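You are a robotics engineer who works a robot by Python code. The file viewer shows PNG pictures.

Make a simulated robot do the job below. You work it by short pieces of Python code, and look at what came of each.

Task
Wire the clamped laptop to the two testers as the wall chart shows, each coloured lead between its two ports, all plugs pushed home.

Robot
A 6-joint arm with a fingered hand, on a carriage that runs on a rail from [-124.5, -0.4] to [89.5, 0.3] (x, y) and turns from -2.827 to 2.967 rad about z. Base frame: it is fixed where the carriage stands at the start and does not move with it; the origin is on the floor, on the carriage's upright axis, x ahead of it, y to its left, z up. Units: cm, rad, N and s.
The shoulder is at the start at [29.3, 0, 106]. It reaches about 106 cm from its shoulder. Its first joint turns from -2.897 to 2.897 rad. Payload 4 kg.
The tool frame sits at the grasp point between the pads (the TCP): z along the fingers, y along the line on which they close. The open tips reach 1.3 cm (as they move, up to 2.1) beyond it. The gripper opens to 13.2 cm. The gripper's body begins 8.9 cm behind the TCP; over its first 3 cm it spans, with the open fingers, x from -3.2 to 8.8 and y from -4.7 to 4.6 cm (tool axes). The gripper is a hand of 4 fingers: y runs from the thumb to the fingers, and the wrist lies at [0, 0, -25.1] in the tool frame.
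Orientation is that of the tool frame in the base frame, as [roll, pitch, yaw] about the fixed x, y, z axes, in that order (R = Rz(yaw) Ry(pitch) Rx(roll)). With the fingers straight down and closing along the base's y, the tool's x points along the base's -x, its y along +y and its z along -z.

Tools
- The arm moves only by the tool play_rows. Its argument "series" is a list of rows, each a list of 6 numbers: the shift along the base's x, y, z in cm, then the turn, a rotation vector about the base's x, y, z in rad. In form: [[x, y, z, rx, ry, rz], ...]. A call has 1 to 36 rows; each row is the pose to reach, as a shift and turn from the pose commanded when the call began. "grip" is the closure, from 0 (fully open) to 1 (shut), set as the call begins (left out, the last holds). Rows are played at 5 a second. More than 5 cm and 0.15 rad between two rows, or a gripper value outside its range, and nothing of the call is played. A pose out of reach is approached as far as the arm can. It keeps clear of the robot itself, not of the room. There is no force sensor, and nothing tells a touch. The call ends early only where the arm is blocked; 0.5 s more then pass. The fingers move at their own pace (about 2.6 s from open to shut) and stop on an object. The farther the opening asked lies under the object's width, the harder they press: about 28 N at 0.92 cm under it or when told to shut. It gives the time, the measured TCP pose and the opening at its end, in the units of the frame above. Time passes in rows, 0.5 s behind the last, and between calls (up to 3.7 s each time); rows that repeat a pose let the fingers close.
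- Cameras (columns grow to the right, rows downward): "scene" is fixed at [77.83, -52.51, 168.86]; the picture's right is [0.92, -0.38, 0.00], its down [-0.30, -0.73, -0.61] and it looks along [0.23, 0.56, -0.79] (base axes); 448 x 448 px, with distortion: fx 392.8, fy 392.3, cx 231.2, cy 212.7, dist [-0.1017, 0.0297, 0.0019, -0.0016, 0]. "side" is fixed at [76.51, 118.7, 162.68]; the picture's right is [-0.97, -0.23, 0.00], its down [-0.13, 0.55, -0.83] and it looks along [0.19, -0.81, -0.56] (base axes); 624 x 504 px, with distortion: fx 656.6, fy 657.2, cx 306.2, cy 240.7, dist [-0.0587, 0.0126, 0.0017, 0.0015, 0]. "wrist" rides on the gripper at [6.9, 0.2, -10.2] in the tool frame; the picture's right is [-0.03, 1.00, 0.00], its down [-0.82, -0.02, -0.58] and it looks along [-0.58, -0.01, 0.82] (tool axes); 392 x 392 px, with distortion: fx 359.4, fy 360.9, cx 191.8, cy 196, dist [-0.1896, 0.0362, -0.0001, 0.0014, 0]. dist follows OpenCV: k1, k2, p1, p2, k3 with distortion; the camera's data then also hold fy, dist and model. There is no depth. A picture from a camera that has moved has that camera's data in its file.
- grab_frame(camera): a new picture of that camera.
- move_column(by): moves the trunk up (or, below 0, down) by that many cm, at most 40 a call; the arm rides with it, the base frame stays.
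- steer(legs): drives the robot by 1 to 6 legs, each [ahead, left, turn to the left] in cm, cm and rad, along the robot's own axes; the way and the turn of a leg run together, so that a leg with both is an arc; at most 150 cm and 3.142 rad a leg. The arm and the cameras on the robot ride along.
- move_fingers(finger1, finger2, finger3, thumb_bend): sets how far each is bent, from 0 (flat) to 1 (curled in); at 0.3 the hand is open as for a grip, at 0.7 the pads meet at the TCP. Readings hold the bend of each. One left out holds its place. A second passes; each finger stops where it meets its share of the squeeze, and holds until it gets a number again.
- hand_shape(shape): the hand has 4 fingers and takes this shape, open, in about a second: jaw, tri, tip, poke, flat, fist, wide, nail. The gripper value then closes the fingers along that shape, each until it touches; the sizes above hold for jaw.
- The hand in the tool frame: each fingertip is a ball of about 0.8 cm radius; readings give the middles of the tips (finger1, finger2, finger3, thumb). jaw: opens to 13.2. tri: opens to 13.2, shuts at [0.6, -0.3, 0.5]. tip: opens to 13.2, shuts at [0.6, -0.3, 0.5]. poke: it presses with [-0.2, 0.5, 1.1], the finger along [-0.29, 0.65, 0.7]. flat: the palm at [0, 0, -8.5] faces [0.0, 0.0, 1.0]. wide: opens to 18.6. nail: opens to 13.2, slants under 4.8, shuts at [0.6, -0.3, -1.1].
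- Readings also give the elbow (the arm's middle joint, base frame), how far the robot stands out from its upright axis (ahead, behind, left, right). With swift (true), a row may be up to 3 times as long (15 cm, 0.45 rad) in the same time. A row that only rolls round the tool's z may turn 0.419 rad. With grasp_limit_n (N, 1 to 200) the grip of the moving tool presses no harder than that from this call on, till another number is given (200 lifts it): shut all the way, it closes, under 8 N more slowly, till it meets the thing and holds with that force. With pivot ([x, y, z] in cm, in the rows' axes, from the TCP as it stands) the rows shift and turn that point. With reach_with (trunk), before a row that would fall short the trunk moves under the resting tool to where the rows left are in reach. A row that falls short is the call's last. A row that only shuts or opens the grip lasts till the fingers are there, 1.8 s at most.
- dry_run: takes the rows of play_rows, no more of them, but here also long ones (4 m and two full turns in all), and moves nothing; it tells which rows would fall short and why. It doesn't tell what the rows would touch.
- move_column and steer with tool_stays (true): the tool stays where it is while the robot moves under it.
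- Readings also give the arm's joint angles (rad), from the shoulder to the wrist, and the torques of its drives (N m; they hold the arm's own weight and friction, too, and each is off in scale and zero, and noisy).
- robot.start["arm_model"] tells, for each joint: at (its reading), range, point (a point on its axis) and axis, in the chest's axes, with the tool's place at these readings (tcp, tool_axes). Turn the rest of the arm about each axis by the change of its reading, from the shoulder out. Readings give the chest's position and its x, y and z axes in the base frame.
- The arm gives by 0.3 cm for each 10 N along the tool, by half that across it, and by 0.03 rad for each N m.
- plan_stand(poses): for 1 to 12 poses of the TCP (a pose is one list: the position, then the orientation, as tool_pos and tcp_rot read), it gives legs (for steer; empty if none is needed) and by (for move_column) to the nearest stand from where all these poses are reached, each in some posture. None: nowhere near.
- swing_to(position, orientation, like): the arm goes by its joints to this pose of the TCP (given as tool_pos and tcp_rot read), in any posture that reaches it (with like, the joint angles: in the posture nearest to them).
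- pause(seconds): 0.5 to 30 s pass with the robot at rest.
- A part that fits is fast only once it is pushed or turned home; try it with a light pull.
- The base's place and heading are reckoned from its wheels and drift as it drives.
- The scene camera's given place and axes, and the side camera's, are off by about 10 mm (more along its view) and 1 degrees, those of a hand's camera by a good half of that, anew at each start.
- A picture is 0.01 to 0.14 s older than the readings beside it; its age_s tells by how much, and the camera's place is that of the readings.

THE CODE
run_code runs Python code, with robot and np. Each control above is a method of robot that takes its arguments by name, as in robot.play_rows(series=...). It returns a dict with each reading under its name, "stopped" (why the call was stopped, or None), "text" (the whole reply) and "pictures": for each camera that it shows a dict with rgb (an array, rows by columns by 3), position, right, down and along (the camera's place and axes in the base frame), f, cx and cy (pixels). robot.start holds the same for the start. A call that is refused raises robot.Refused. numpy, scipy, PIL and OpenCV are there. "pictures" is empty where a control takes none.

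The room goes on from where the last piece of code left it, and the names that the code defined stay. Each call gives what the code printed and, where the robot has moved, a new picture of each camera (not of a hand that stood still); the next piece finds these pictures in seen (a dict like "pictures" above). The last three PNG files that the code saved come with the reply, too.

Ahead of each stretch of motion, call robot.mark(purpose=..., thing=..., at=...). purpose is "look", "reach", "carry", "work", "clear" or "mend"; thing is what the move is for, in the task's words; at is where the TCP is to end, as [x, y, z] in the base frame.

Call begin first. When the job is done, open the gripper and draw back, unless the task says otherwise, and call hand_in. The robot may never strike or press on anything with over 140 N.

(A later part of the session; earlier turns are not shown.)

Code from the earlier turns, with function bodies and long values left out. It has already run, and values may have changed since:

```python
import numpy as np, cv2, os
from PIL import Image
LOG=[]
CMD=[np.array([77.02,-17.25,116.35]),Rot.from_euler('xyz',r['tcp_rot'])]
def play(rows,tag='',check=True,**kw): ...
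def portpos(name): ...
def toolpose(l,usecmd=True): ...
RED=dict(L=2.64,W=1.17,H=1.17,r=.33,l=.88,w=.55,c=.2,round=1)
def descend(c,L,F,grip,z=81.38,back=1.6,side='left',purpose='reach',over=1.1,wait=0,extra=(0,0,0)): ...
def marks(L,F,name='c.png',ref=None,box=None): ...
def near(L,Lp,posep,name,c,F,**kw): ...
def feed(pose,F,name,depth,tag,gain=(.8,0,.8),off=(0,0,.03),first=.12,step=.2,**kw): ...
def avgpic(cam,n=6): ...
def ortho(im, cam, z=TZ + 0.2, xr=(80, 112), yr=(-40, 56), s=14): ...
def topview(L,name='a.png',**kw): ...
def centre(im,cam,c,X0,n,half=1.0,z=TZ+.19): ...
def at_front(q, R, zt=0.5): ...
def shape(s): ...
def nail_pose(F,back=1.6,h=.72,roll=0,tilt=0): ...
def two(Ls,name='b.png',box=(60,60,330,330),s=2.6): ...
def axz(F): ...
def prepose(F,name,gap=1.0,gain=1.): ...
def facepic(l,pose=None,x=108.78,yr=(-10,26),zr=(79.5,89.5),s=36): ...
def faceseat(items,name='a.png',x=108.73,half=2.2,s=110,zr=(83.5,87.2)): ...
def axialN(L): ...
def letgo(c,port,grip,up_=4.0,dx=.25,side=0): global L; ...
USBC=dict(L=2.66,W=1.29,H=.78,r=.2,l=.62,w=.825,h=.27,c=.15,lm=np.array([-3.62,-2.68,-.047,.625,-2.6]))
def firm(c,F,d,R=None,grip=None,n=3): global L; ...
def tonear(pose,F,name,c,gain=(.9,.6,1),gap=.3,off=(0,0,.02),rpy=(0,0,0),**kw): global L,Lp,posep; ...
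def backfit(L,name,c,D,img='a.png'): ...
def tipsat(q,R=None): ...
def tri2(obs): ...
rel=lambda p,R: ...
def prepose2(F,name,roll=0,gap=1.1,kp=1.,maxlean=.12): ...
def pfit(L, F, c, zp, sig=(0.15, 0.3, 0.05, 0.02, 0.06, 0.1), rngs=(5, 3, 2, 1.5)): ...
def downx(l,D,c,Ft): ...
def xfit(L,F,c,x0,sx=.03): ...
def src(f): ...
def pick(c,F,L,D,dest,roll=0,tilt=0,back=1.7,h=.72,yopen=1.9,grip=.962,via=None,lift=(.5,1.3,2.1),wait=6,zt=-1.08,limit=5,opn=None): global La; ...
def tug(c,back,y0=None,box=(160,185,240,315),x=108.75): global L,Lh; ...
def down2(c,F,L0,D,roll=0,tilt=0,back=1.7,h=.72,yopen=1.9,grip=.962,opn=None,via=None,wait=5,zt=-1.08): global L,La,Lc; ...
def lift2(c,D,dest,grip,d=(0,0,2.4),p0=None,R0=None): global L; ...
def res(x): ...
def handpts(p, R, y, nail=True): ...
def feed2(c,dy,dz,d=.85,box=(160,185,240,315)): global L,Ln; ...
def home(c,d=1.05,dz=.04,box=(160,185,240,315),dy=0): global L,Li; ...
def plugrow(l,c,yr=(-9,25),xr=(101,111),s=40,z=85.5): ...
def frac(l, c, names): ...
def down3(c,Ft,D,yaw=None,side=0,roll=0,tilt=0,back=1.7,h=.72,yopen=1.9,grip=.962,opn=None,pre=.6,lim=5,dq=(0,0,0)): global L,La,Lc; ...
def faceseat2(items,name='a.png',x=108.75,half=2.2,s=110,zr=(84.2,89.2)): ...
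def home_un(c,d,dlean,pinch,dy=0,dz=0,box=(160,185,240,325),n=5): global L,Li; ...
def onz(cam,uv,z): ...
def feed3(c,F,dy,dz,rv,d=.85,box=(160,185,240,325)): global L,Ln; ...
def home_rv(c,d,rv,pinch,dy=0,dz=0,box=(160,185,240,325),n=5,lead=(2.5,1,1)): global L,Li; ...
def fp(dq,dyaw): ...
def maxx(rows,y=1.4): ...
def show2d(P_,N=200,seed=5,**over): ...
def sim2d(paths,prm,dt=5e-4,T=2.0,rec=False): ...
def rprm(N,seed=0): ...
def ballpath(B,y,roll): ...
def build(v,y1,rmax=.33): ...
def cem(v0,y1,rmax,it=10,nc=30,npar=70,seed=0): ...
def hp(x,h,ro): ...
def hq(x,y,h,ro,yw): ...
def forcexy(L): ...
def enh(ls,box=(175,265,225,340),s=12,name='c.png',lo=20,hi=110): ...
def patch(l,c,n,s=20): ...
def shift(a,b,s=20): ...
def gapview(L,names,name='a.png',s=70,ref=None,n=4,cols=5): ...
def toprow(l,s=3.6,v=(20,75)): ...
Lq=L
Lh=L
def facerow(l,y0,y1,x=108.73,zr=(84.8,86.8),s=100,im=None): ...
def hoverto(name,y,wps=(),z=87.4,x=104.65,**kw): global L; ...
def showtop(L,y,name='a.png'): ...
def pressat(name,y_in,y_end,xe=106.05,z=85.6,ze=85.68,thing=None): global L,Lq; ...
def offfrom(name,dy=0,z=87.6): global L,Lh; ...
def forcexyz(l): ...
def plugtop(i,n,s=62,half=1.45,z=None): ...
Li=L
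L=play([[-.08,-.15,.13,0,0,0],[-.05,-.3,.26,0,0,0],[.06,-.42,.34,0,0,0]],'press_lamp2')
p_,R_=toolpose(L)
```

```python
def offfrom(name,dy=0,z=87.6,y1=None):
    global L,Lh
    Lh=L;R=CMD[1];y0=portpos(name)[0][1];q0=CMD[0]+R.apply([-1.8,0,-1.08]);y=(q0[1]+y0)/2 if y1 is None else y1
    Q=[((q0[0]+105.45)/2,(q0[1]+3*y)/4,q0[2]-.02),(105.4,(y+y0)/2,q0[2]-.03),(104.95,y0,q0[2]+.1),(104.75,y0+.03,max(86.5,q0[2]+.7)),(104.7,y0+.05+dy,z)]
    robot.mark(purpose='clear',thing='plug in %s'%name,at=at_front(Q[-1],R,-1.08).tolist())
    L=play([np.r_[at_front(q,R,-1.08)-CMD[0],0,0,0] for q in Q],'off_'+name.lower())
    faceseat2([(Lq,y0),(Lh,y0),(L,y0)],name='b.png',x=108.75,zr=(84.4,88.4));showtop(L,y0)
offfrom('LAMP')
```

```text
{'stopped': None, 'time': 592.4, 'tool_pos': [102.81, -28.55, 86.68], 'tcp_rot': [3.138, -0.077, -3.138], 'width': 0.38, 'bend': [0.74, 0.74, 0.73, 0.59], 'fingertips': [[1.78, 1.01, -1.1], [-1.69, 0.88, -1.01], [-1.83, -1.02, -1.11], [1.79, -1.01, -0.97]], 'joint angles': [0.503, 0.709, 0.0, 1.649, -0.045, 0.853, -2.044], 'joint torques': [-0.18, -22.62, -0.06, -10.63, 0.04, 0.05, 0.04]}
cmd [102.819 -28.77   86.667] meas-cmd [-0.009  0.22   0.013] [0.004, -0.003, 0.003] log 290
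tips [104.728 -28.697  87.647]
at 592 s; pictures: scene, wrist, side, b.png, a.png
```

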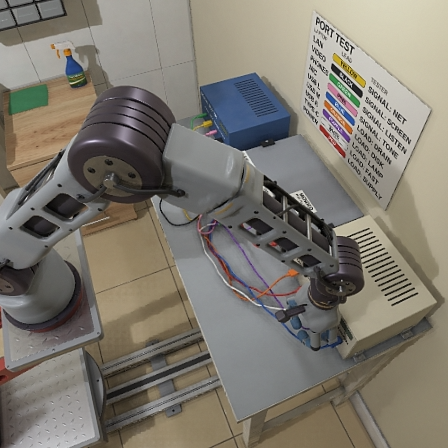

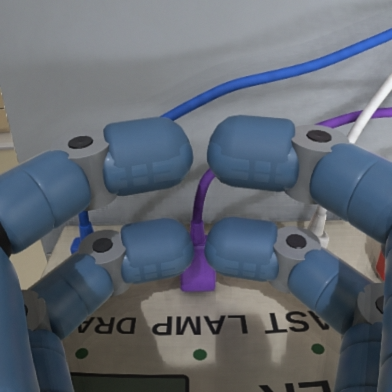

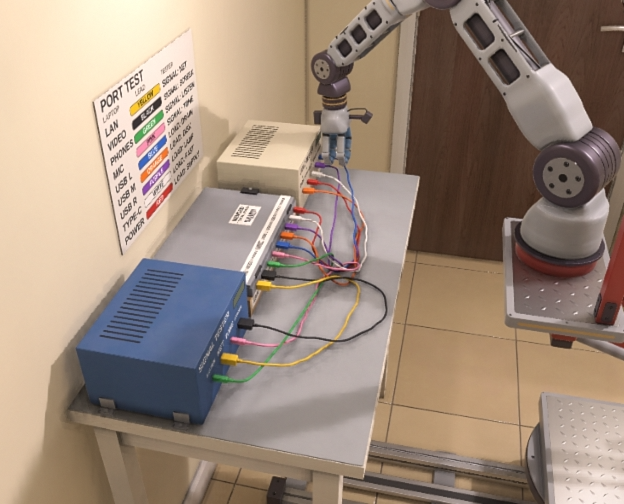

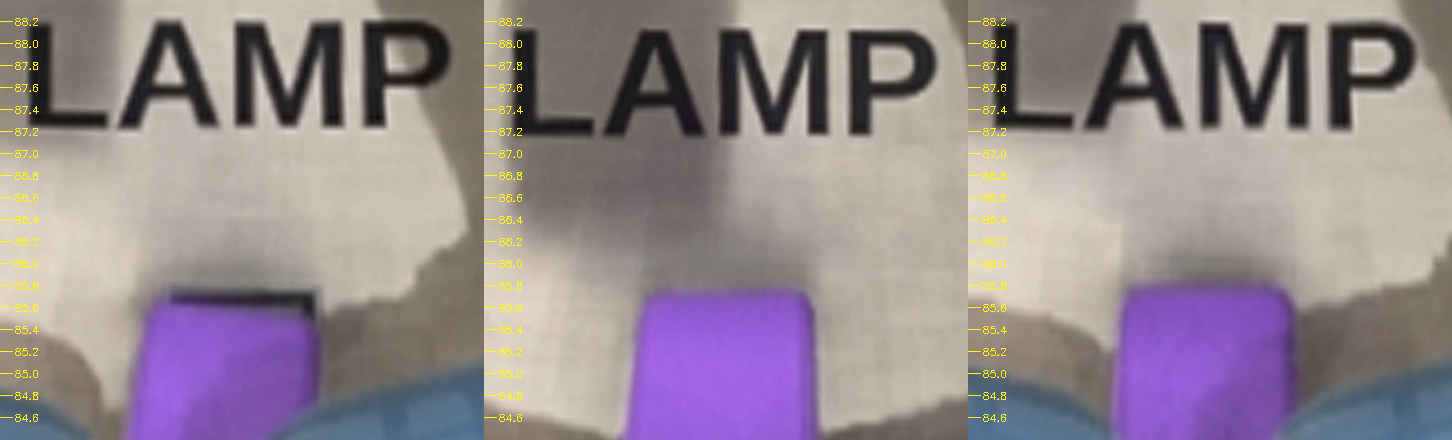

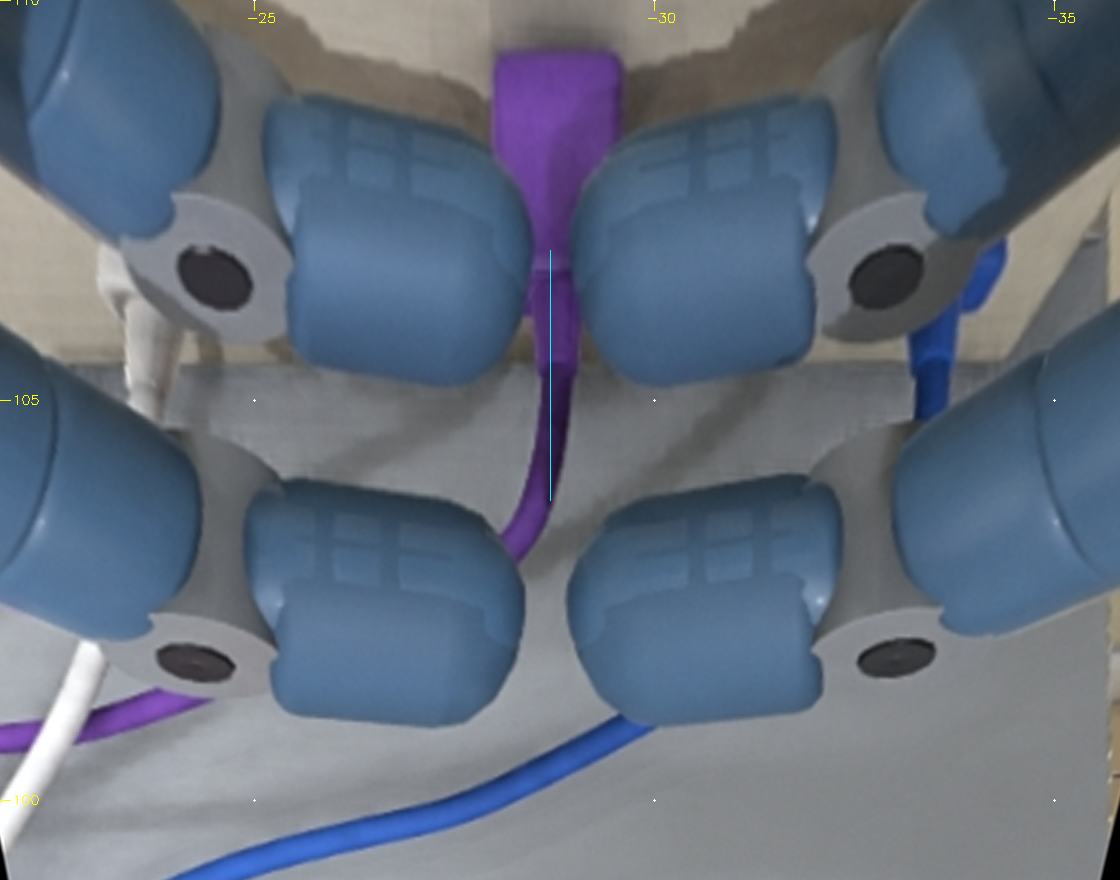

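```python
print(USBC,RED)
hoverto('FAST',-23.75,z=87.5)
```

```text
{'L': 2.66, 'W': 1.29, 'H': 0.78, 'r': 0.2, 'l': 0.62, 'w': 0.825, 'h': 0.27, 'c': 0.15, 'lm': array([-3.62 , -2.68 , -0.047,  0.625, -2.6  ])} {'L': 2.64, 'W': 1.17, 'H': 1.17, 'r': 0.33, 'l': 0.88, 'w': 0.55, 'c': 0.2, 'round': 1, 'lm': array([-3.609, -2.689, -0.056,  0.943, -2.498])}
[105.  104.9]
{'stopped': None, 'time': 593.3, 'tool_pos': [102.78, -23.64, 86.66], 'tcp_rot': [3.14, -0.077, -3.138], 'width': 0.4, 'bend': [0.74, 0.74, 0.73, 0.59], 'fingertips': [[1.78, 1.01, -1.1], [-1.75, 1.0, -1.12], [-1.83, -1.02, -1.11], [1.79, -1.01, -0.97]], 'joint angles': [0.428, 0.667, 0.0, 1.735, -0.042, 0.812, -1.969], 'joint torques': [0.27, -21.22, 0.11, -10.38, 0.07, 0.08, -0.05]}
cmd [102.769 -23.75   86.567] meas-cmd [0.011 0.11  0.093] [0.002, -0.003, 0.003] log 291
tips [104.645 -23.729  87.587]
at 593 s; pictures: scene, wrist, side, a.png
```

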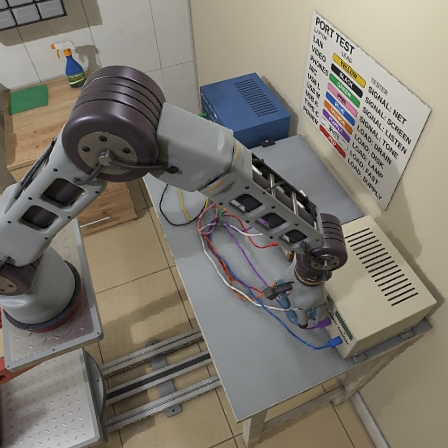

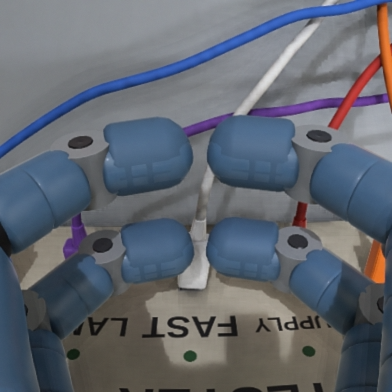

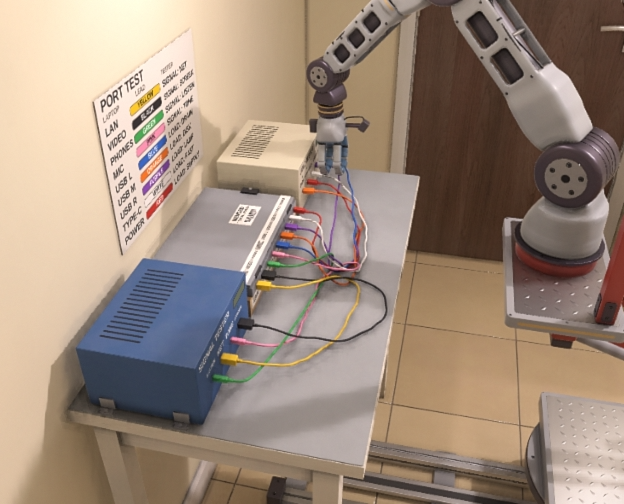

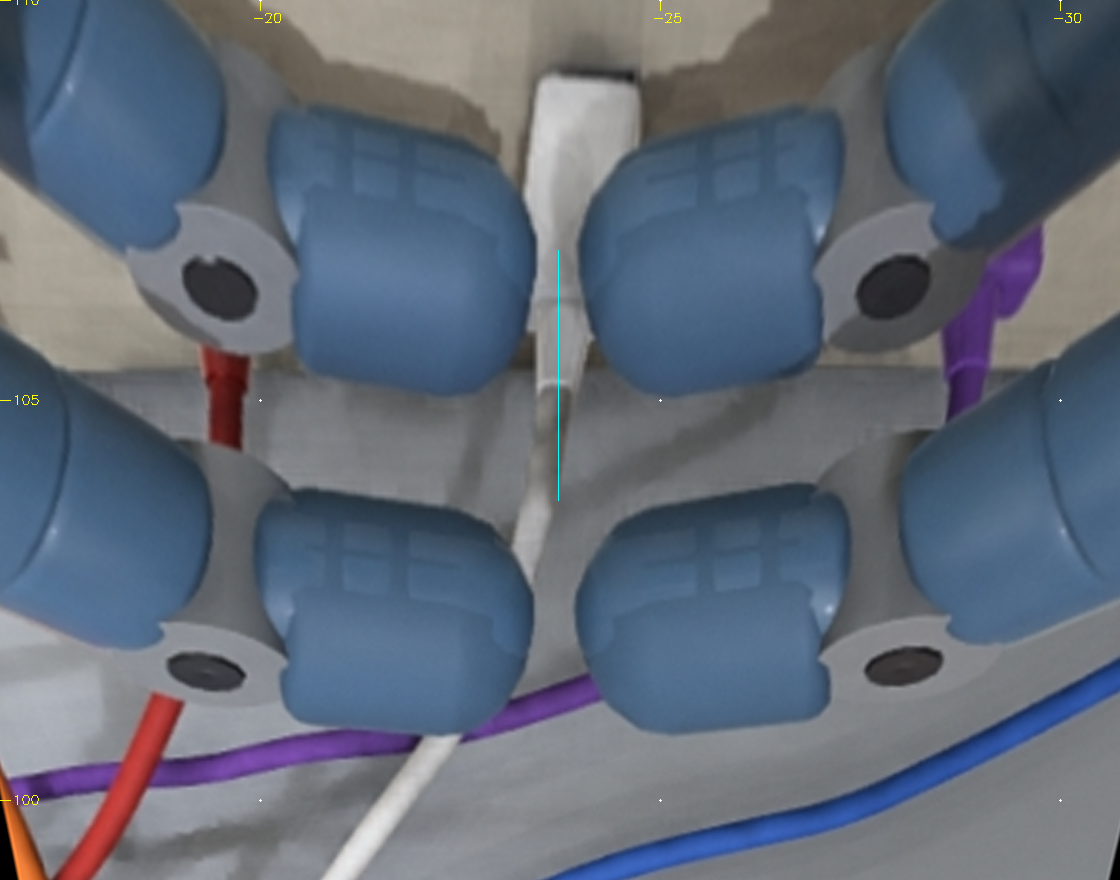

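```python
def pressq(name,Q,x=108.75):
    global L,Lq
    Lq=L;R=CMD[1];y0=portpos(name)[0][1]
    robot.mark(purpose='work',thing='plug in %s (press home again)'%name,at=at_front([105.55,y0,Q[-1][2]],R,-1.08).tolist())
    L=play([np.r_[at_front(q,R,-1.08)-CMD[0],0,0,0] for q in Q],'press_'+name.lower());p_,R_=toolpose(L);print(forcexy(L),p_+R_.apply([-1.8,0,-1.08]))
    faceseat2([(Lq,y0),(L,y0)],name='b.png',x=x,zr=(84.4,88.4));showtop(L,y0)
pressq('FAST',[(104.7,-23.74,86.4),(104.85,-23.75,85.45),(105.25,-23.8,85.25),(105.6,-23.87,85.25),(105.75,-24.1,85.42),(105.9,-24.32,85.57),(106.08,-24.4,85.62)])
```

```text
{'stopped': None, 'time': 595.1, 'tool_pos': [103.65, -24.27, 84.5], 'tcp_rot': [3.135, -0.082, -3.131], 'width': 0.49, 'bend': [0.74, 0.72, 0.73, 0.59], 'fingertips': [[1.78, 1.01, -1.1], [-1.84, 1.32, -0.99], [-1.83, -1.02, -1.11], [1.79, -1.01, -0.97]], 'joint angles': [0.428, 0.723, 0.0, 1.696, -0.042, 0.799, -1.979], 'joint torques': [-1.88, -25.36, -0.38, -18.79, 0.56, -2.73, 0.29]}
cmd [104.199 -24.4    84.687] meas-cmd [-0.549  0.13  -0.187] [0.007, 0.002, 0.01] log 292
[11.1 -1.4] [105.59  -24.238  85.474]
tips [105.59  -24.238  85.474]
at 595 s; pictures: scene, wrist, side, b.png, a.png
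```

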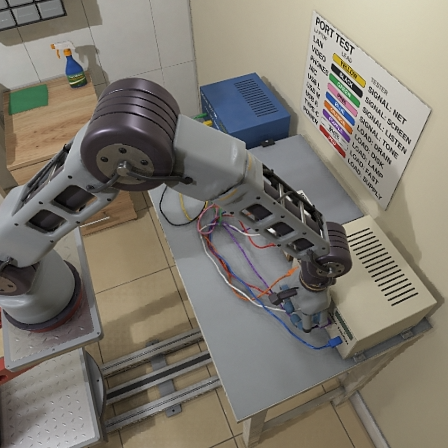

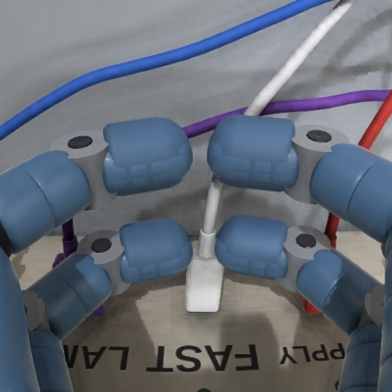

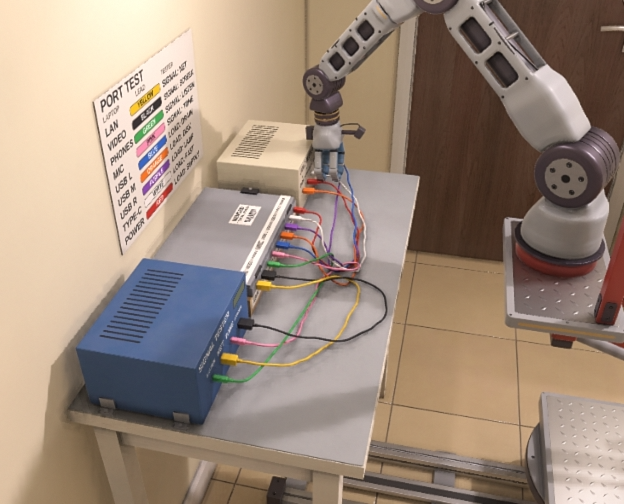

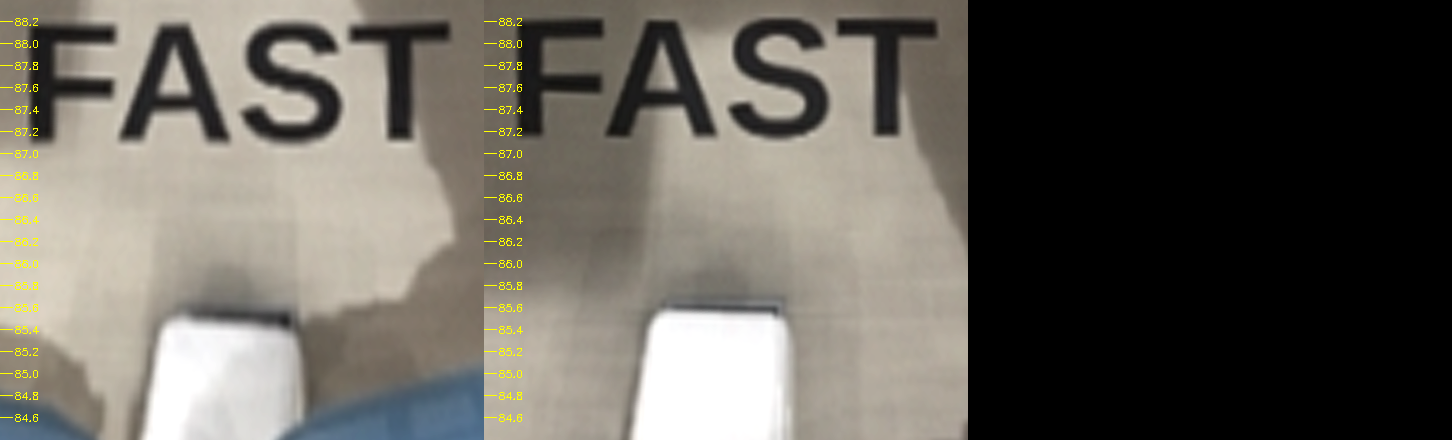

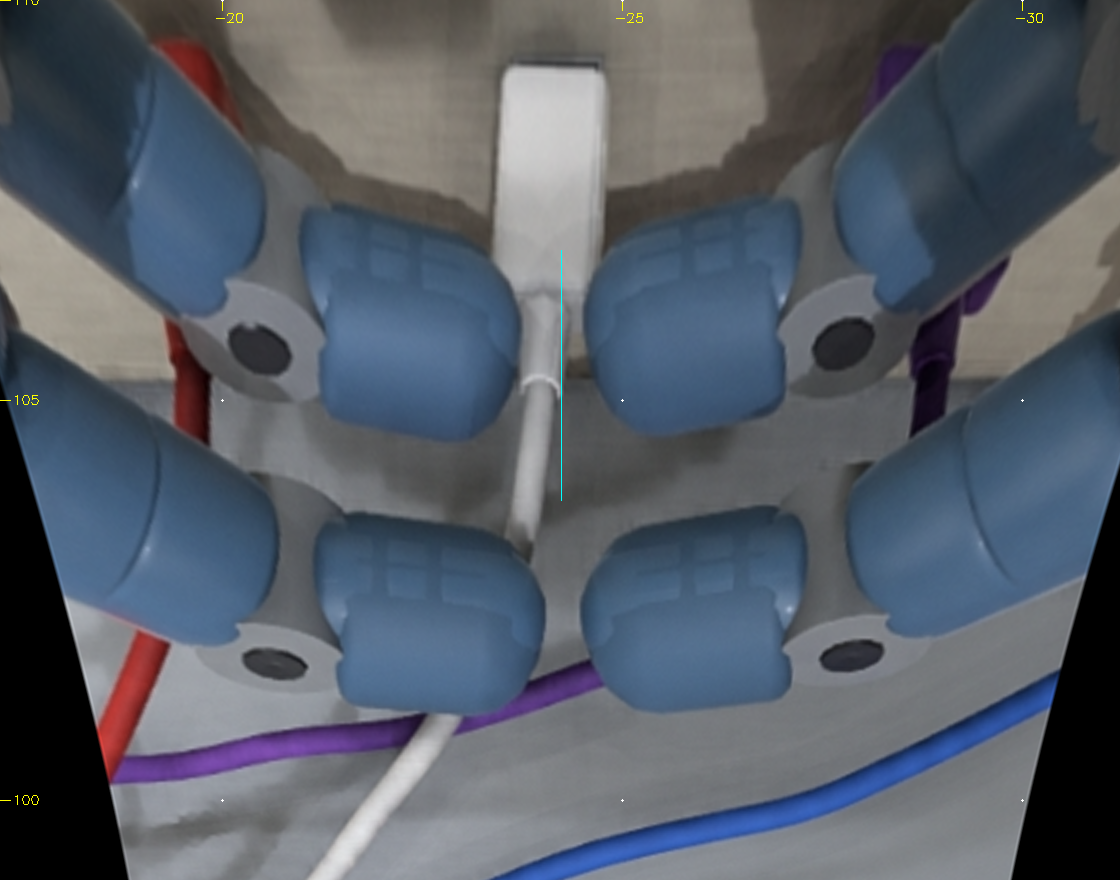

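```python
def swing(name,dy,dz,dx=.04,x=108.75,ref=None):
    global L,Li
    y0=portpos(name)[0][1];Li=L;L=play([[-.05,dy*.5,dz*.55,0,0,0],[dx,dy,dz,0,0,0]],'press_%s2'%name.lower());p_,R_=toolpose(L);print(forcexy(L),p_+R_.apply([-1.8,0,-1.08]))
    faceseat2([(Li,y0),(L,y0)]+([(ref,y0)] if ref else []),name='b.png',x=x,zr=(84.4,88.4));showtop(L,y0)
swing('FAST',-.24,.28,ref=226)
```

```text
{'stopped': None, 'time': 596.0, 'tool_pos': [103.87, -24.37, 84.85], 'tcp_rot': [3.136, -0.081, -3.133], 'width': 0.48, 'bend': [0.74, 0.73, 0.73, 0.59], 'fingertips': [[1.78, 1.01, -1.1], [-1.81, 1.24, -1.02], [-1.81, -1.12, -1.07], [1.79, -1.01, -0.97]], 'joint angles': [0.431, 0.721, 0.0, 1.689, -0.042, 0.808, -1.979], 'joint torques': [-1.11, -24.09, -0.07, -18.06, 0.25, -2.17, 0.21]}
cmd [104.239 -24.64   84.967] meas-cmd [-0.369  0.27  -0.117] [0.006, 0.001, 0.008] log 293
[ 8.5 -1.8] [105.743 -24.417  85.79 ]
tips [105.743 -24.417  85.79 ]
at 596 s; pictures: scene, wrist, side, b.png, a.png
```

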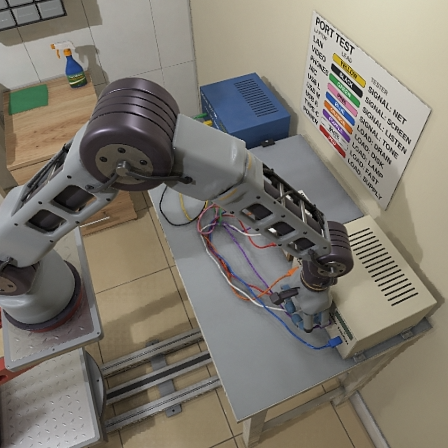

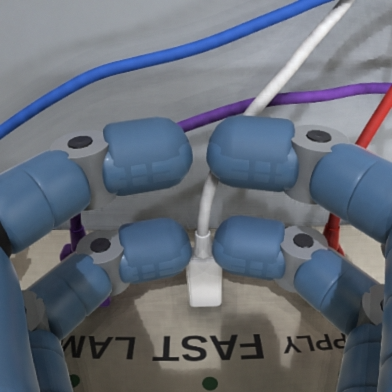

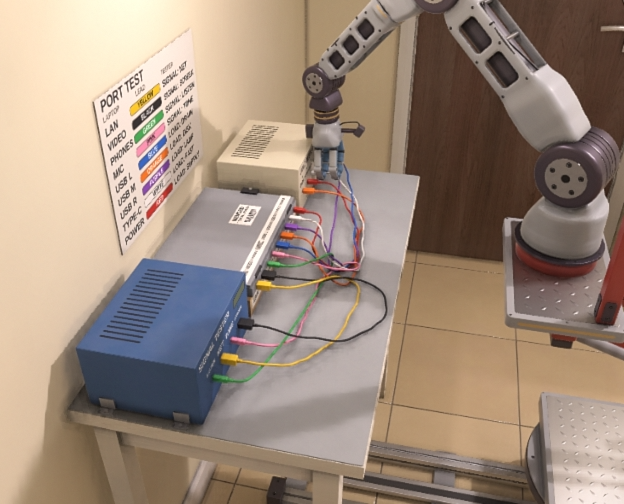

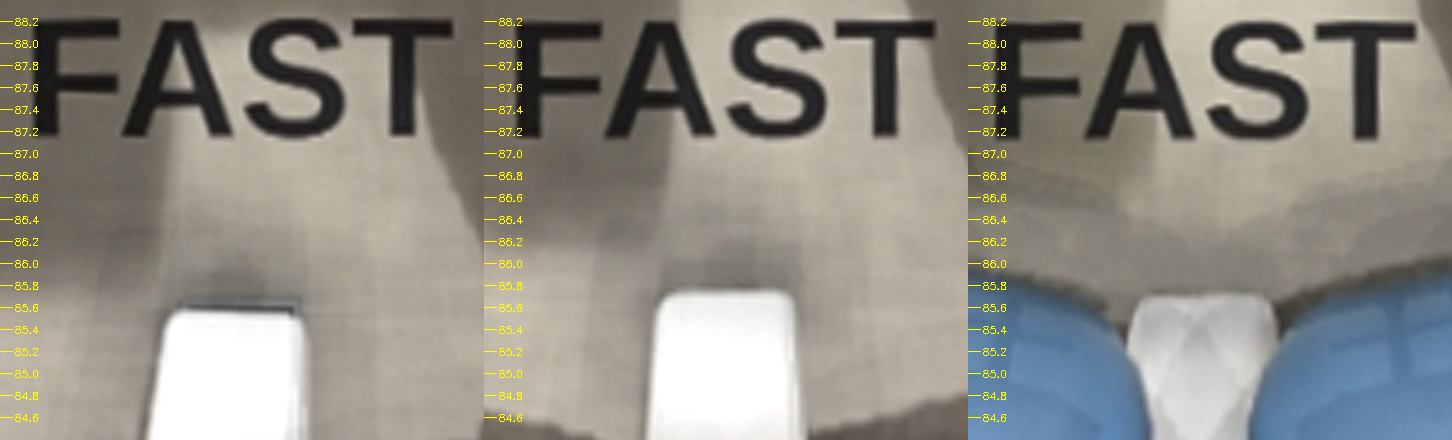

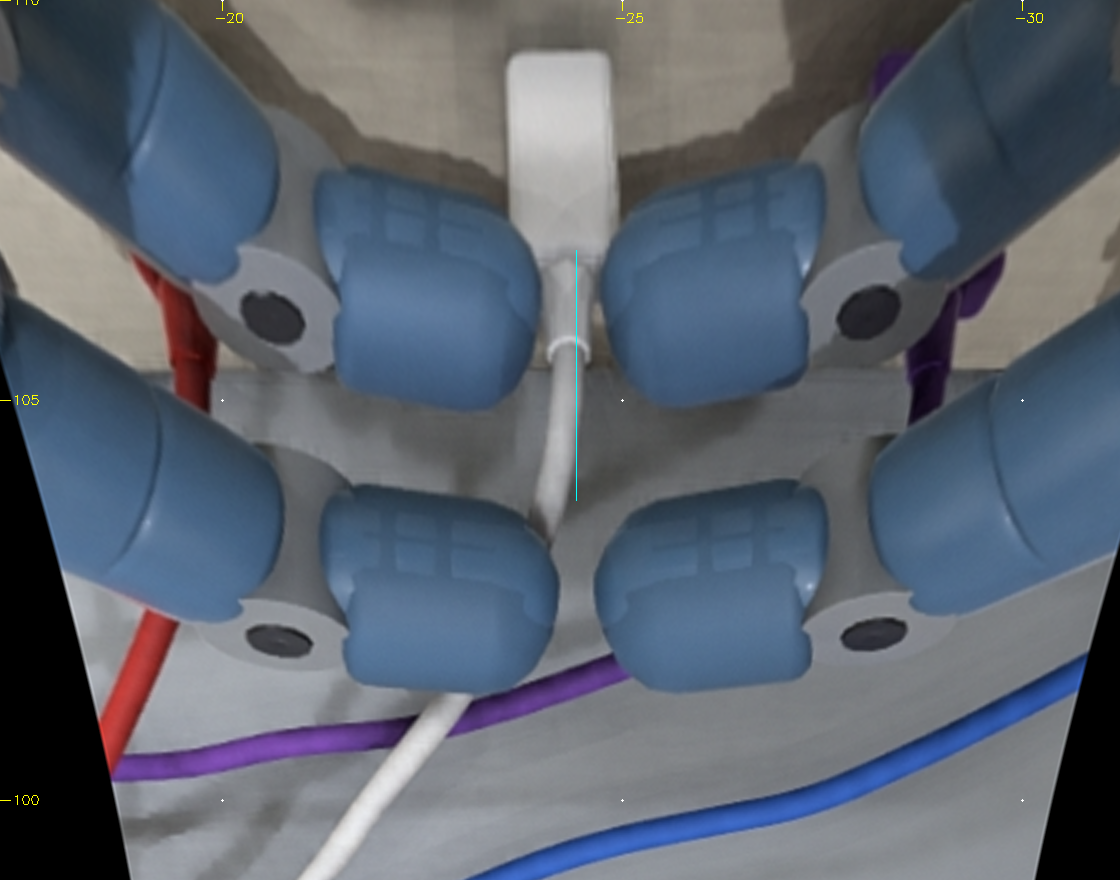

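```python
Li=L;L=play([[.08,.08,-.08,0,0,0],[.17,.12,-.12,0,0,0]],'press_fast3');p_,R_=toolpose(L);print(forcexy(L),p_+R_.apply([-1.8,0,-1.08]))
faceseat2([(Li,-24.22),(L,-24.22)],name='b.png',x=108.75,zr=(84.4,88.4));showtop(L,-24.22)
```

```text
{'stopped': None, 'time': 596.7, 'tool_pos': [103.99, -24.39, 84.81], 'tcp_rot': [3.135, -0.083, -3.135], 'width': 0.48, 'bend': [0.74, 0.73, 0.73, 0.59], 'fingertips': [[1.78, 1.01, -1.1], [-1.8, 1.14, -0.99], [-1.85, -1.09, -0.99], [1.79, -1.01, -0.97]], 'joint angles': [0.429, 0.723, 0.0, 1.689, -0.042, 0.806, -1.976], 'joint torques': [-2.32, -24.42, -0.18, -19.8, 0.43, -2.77, 0.24]}
cmd [104.409 -24.52   84.847] meas-cmd [-0.419  0.13  -0.037] [0.007, 0.003, 0.006] log 294
[11.5 -0.8] [105.79  -24.346  85.714]
tips [105.79  -24.346  85.714]
at 597 s; pictures: scene, wrist, side, b.png, a.png
```

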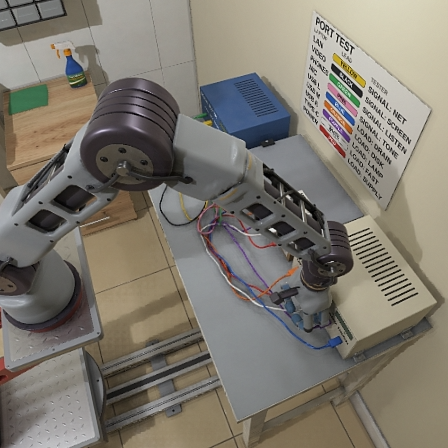

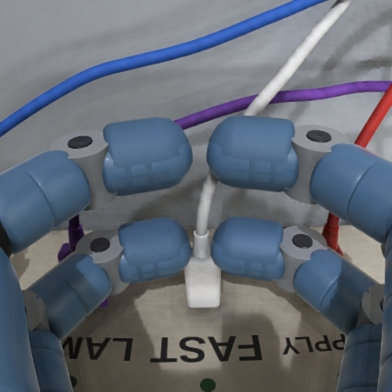

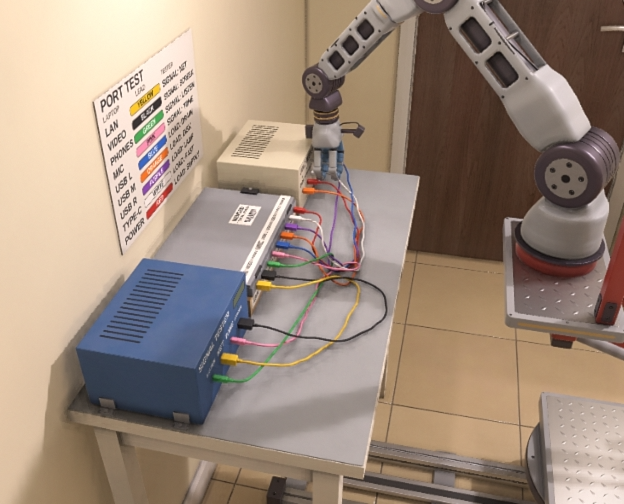

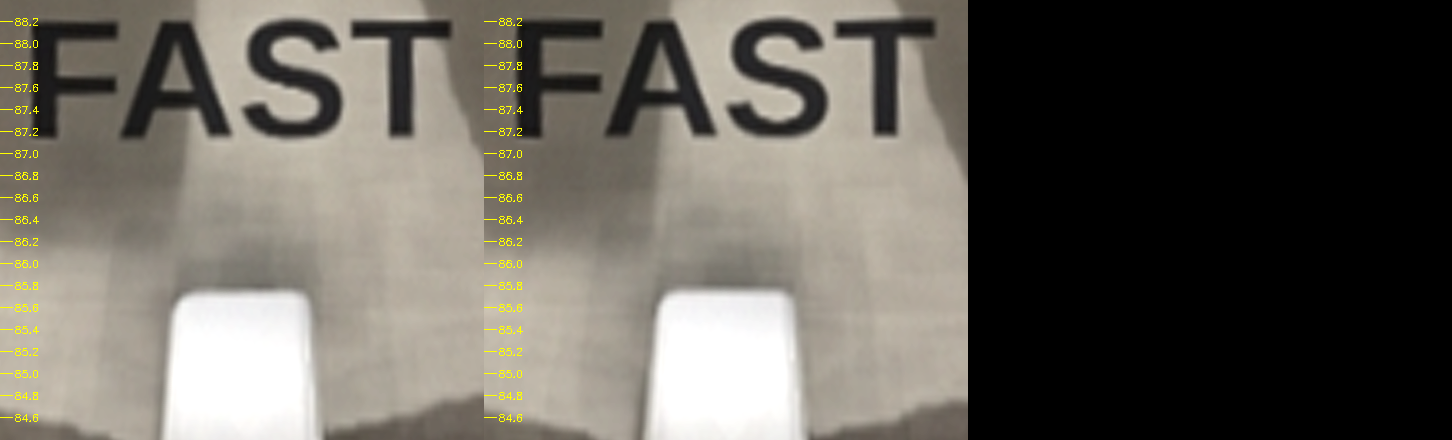

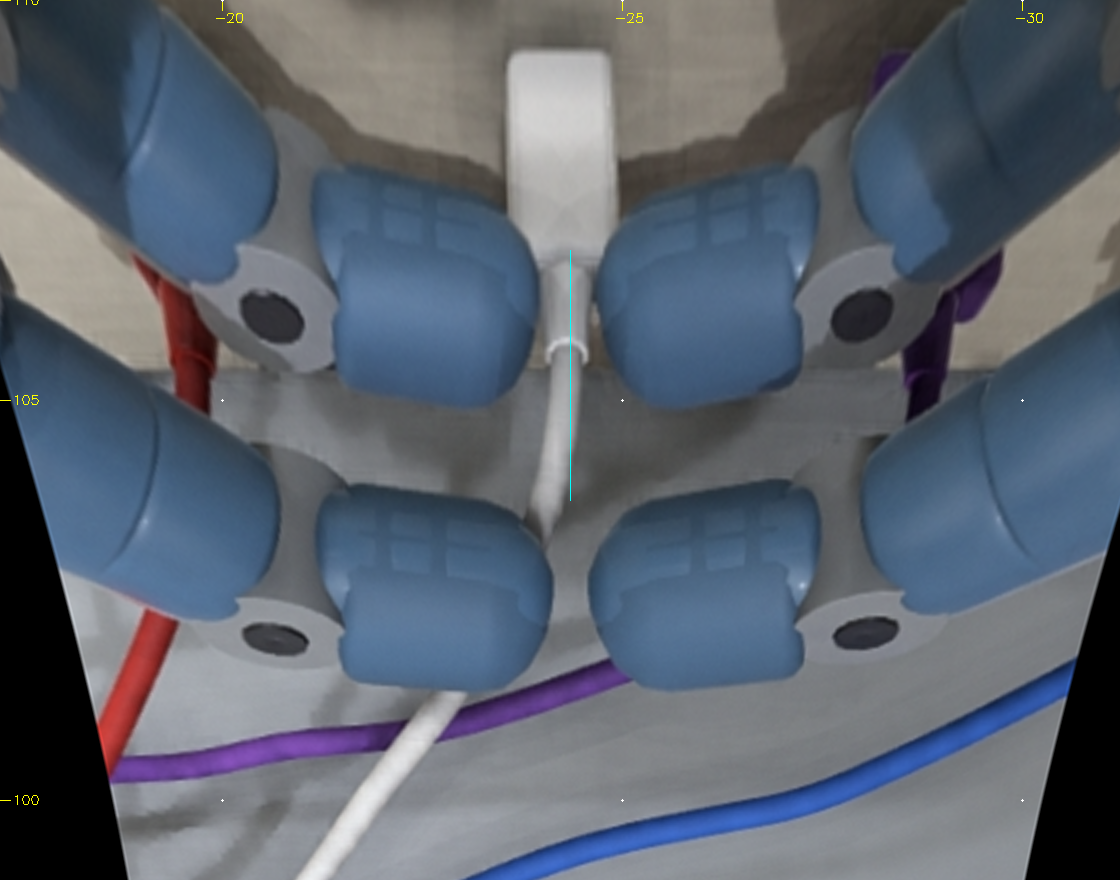

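```python
Lh=L;R=CMD[1];y0=-24.22
Q=[(105.85,-24.42,85.75),(105.4,-24.38,85.75),(104.95,-24.35,85.9),(104.75,-24.3,86.6),(104.7,-24.2,87.6)]
robot.mark(purpose='clear',thing='plug in FAST',at=at_front(Q[-1],R,-1.08).tolist())
L=play([np.r_[at_front(q,R,-1.08)-CMD[0],0,0,0] for q in Q],'off_fast')
faceseat2([(Lq,y0),(Lh,y0),(L,y0)],name='b.png',x=108.75,zr=(84.4,88.4));showtop(L,y0)
```

```text
{'stopped': None, 'time': 598.3, 'tool_pos': [102.84, -24.07, 86.72], 'tcp_rot': [3.139, -0.078, -3.141], 'width': 0.35, 'bend': [0.74, 0.75, 0.74, 0.59], 'fingertips': [[1.78, 1.01, -1.1], [-1.81, 0.7, -1.16], [-1.74, -0.9, -1.12], [1.79, -1.01, -0.97]], 'joint angles': [0.433, 0.67, 0.0, 1.728, -0.04, 0.817, -1.977], 'joint torques': [-0.11, -21.64, 0.01, -10.37, 0.03, 0.05, 0.05]}
cmd [102.819 -24.2    86.667] meas-cmd [0.021 0.13  0.053] [0.003, -0.002, 0.0] log 295
tips [104.672 -24.075  87.669]
at 598 s; pictures: scene, wrist, side, b.png, a.png
```

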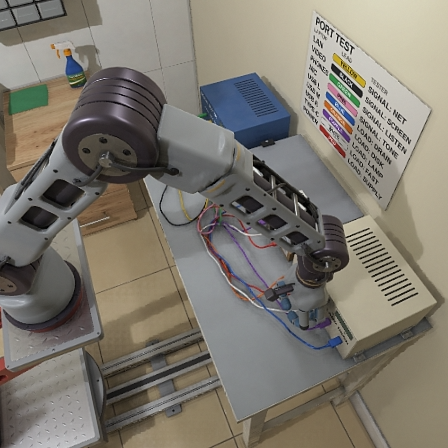

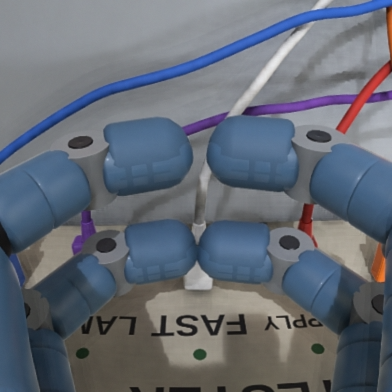

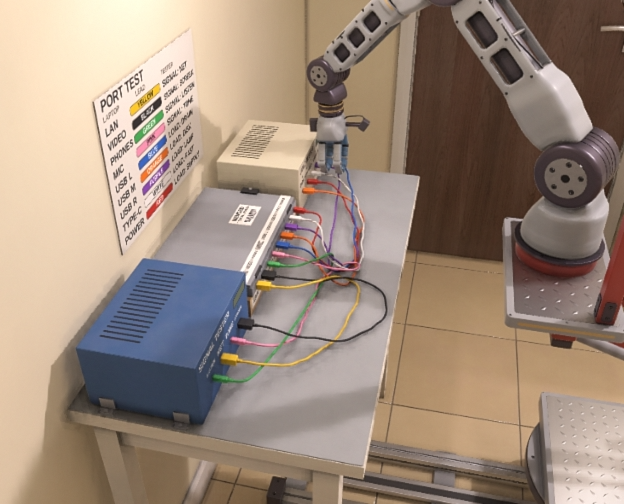

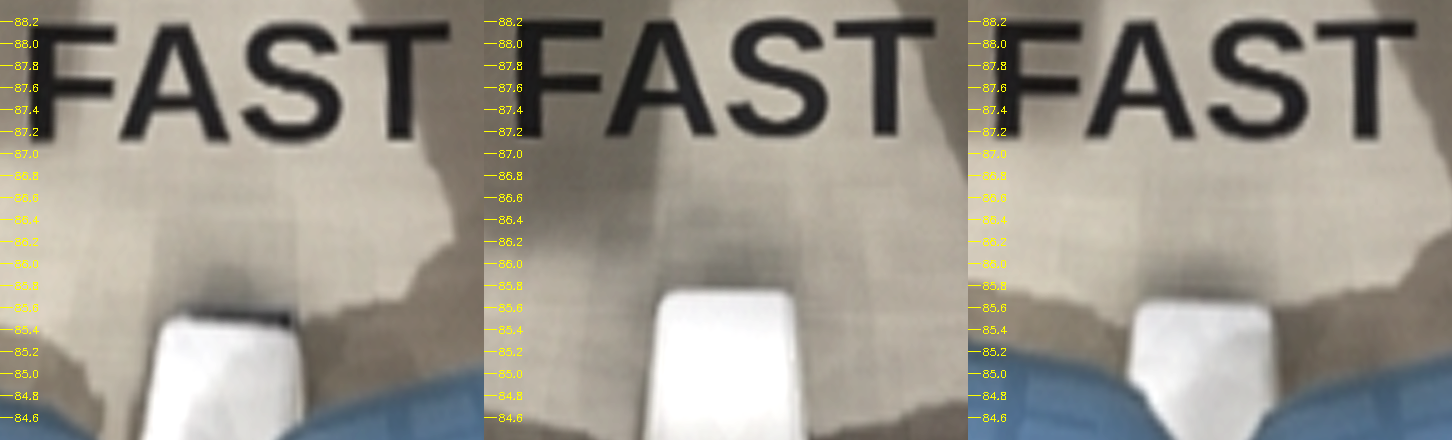

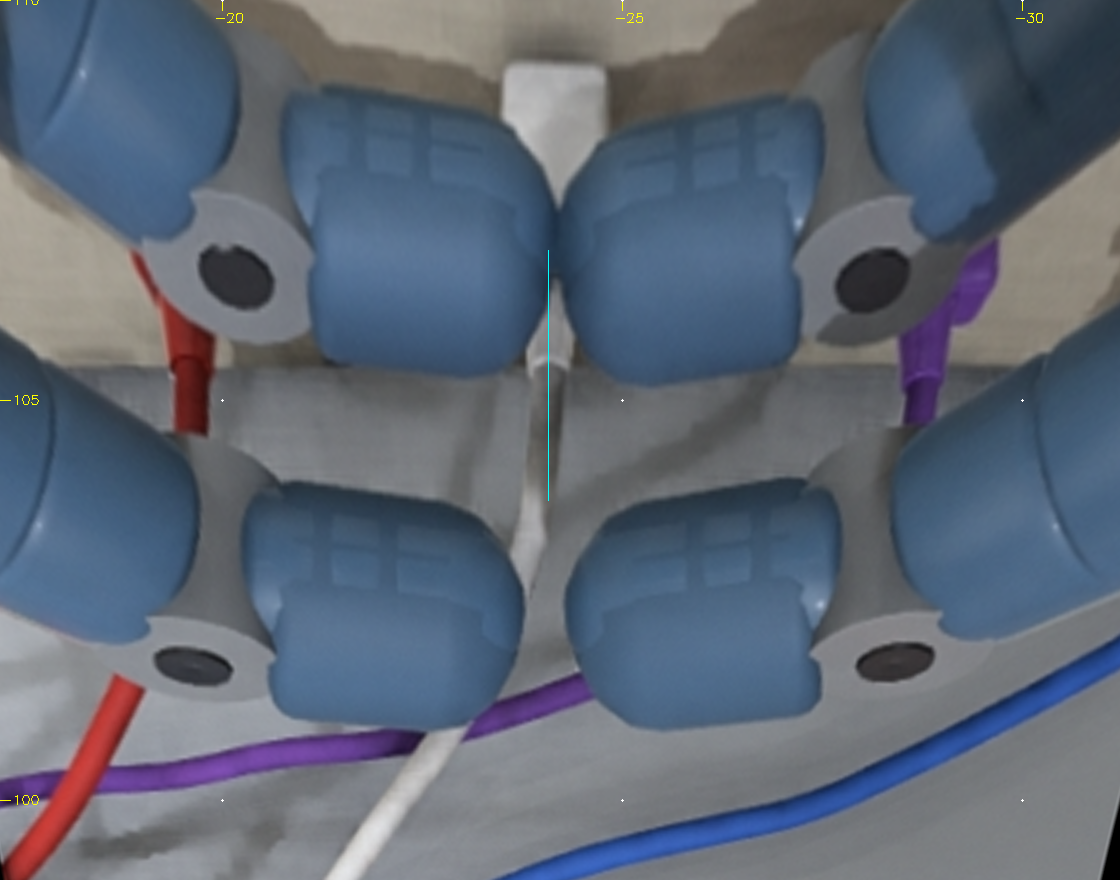

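```python
showtop(L,-22.0,'a.png')
im=avgpic('wrist',4)
Image.fromarray(cv2.resize(np.clip(im,0,255).astype(np.uint8),None,fx=2.5,fy=2.5,interpolation=cv2.INTER_CUBIC)).save('b.png')
for i in range(280,296):
    p_,R_=toolpose(LOG[i]);print(i,LOG[i]['tag'],np.round(p_+R_.apply([-1.8,0,-1.08]),2),forcexy(LOG[i]),LOG[i]['r']['fingertips'])
```

```text
tips [104.672 -24.075  87.669]
280 hover_usbl [104.79   8.46  87.68] [-0.1  0.4] [[1.78, 1.01, -1.1], [-1.8, 1.03, -1.09], [-1.88, -0.9, -1.03], [1.79, -1.01, -0.97]]
281 press_usbl [105.55   8.32  86.03] [11.7 -0.6] [[1.78, 1.01, -1.1], [-1.79, 0.84, -1.08], [-1.75, -1.11, -1.07], [1.79, -1.01, -0.97]]
282 off_usbl [105.59   8.41  90.61] [-0.3  0.9] [[1.78, 1.01, -1.1], [-1.81, 1.0, -1.1], [-1.83, -1.02, -1.11], [1.79, -1.01, -0.97]]
283 look_load [113.19 -24.34  97.1 ] [ 0.4 -0.4] [[1.78, 1.01, -1.1], [-1.81, 1.0, -1.1], [-1.83, -1.02, -1.11], [1.79, -1.01, -0.97]]
284 hover_drain [104.67 -33.22  87.44] [0.7 0.8] [[1.78, 1.01, -1.1], [-1.81, 1.0, -1.1], [-1.83, -1.02, -1.11], [1.79, -1.01, -0.97]]
285 press_drain [105.61 -33.42  85.63] [11.9  1.1] [[1.78, 1.01, -1.1], [-1.83, 1.1, -1.08], [-1.83, -1.02, -1.11], [1.79, -1.01, -0.97]]
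286 off_drain [104.63 -33.31  87.59] [-0.   0.2] [[1.78, 1.01, -1.1], [-1.67, 0.99, -1.09], [-1.83, -1.02, -1.11], [1.79, -1.01, -0.97]]
287 hover_lamp [104.63 -28.29  87.61] [0.9 1.5] [[1.78, 1.01, -1.1], [-1.67, 0.99, -1.09], [-1.83, -1.02, -1.11], [1.79, -1.01, -0.97]]
288 press_lamp [105.58 -28.73  85.64] [10.3 -1.1] [[1.78, 1.01, -1.1], [-1.82, 1.3, -0.92], [-1.83, -1.02, -1.11], [1.79, -1.01, -0.97]]
289 press_lamp2 [105.57 -29.14  85.95] [12.  -5.1] [[1.78, 1.01, -1.1], [-1.8, 1.09, -1.1], [-1.83, -1.02, -1.11], [1.79, -1.01, -0.97]]
290 off_lamp [104.73 -28.7   87.65] [-0.   0.4] [[1.78, 1.01, -1.1], [-1.69, 0.88, -1.01], [-1.83, -1.02, -1.11], [1.79, -1.01, -0.97]]
291 hover_fast [104.65 -23.73  87.59] [-0.5 -0.3] [[1.78, 1.01, -1.1], [-1.75, 1.0, -1.12], [-1.83, -1.02, -1.11], [1.79, -1.01, -0.97]]
292 press_fast [105.59 -24.24  85.47] [11.1 -1.4] [[1.78, 1.01, -1.1], [-1.84, 1.32, -0.99], [-1.83, -1.02, -1.11], [1.79, -1.01, -0.97]]
293 press_fast2 [105.74 -24.42  85.79] [ 8.5 -1.8] [[1.78, 1.01, -1.1], [-1.81, 1.24, -1.02], [-1.81, -1.12, -1.07], [1.79, -1.01, -0.97]]
294 press_fast3 [105.79 -24.35  85.71] [11.5 -0.8] [[1.78, 1.01, -1.1], [-1.8, 1.14, -0.99], [-1.85, -1.09, -0.99], [1.79, -1.01, -0.97]]
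295 off_fast [104.67 -24.08  87.67] [-0.1  0.3] [[1.78, 1.01, -1.1], [-1.81, 0.7, -1.16], [-1.74, -0.9, -1.12], [1.79, -1.01, -0.97]]
at 598 s; pictures: a.png, b.png
```

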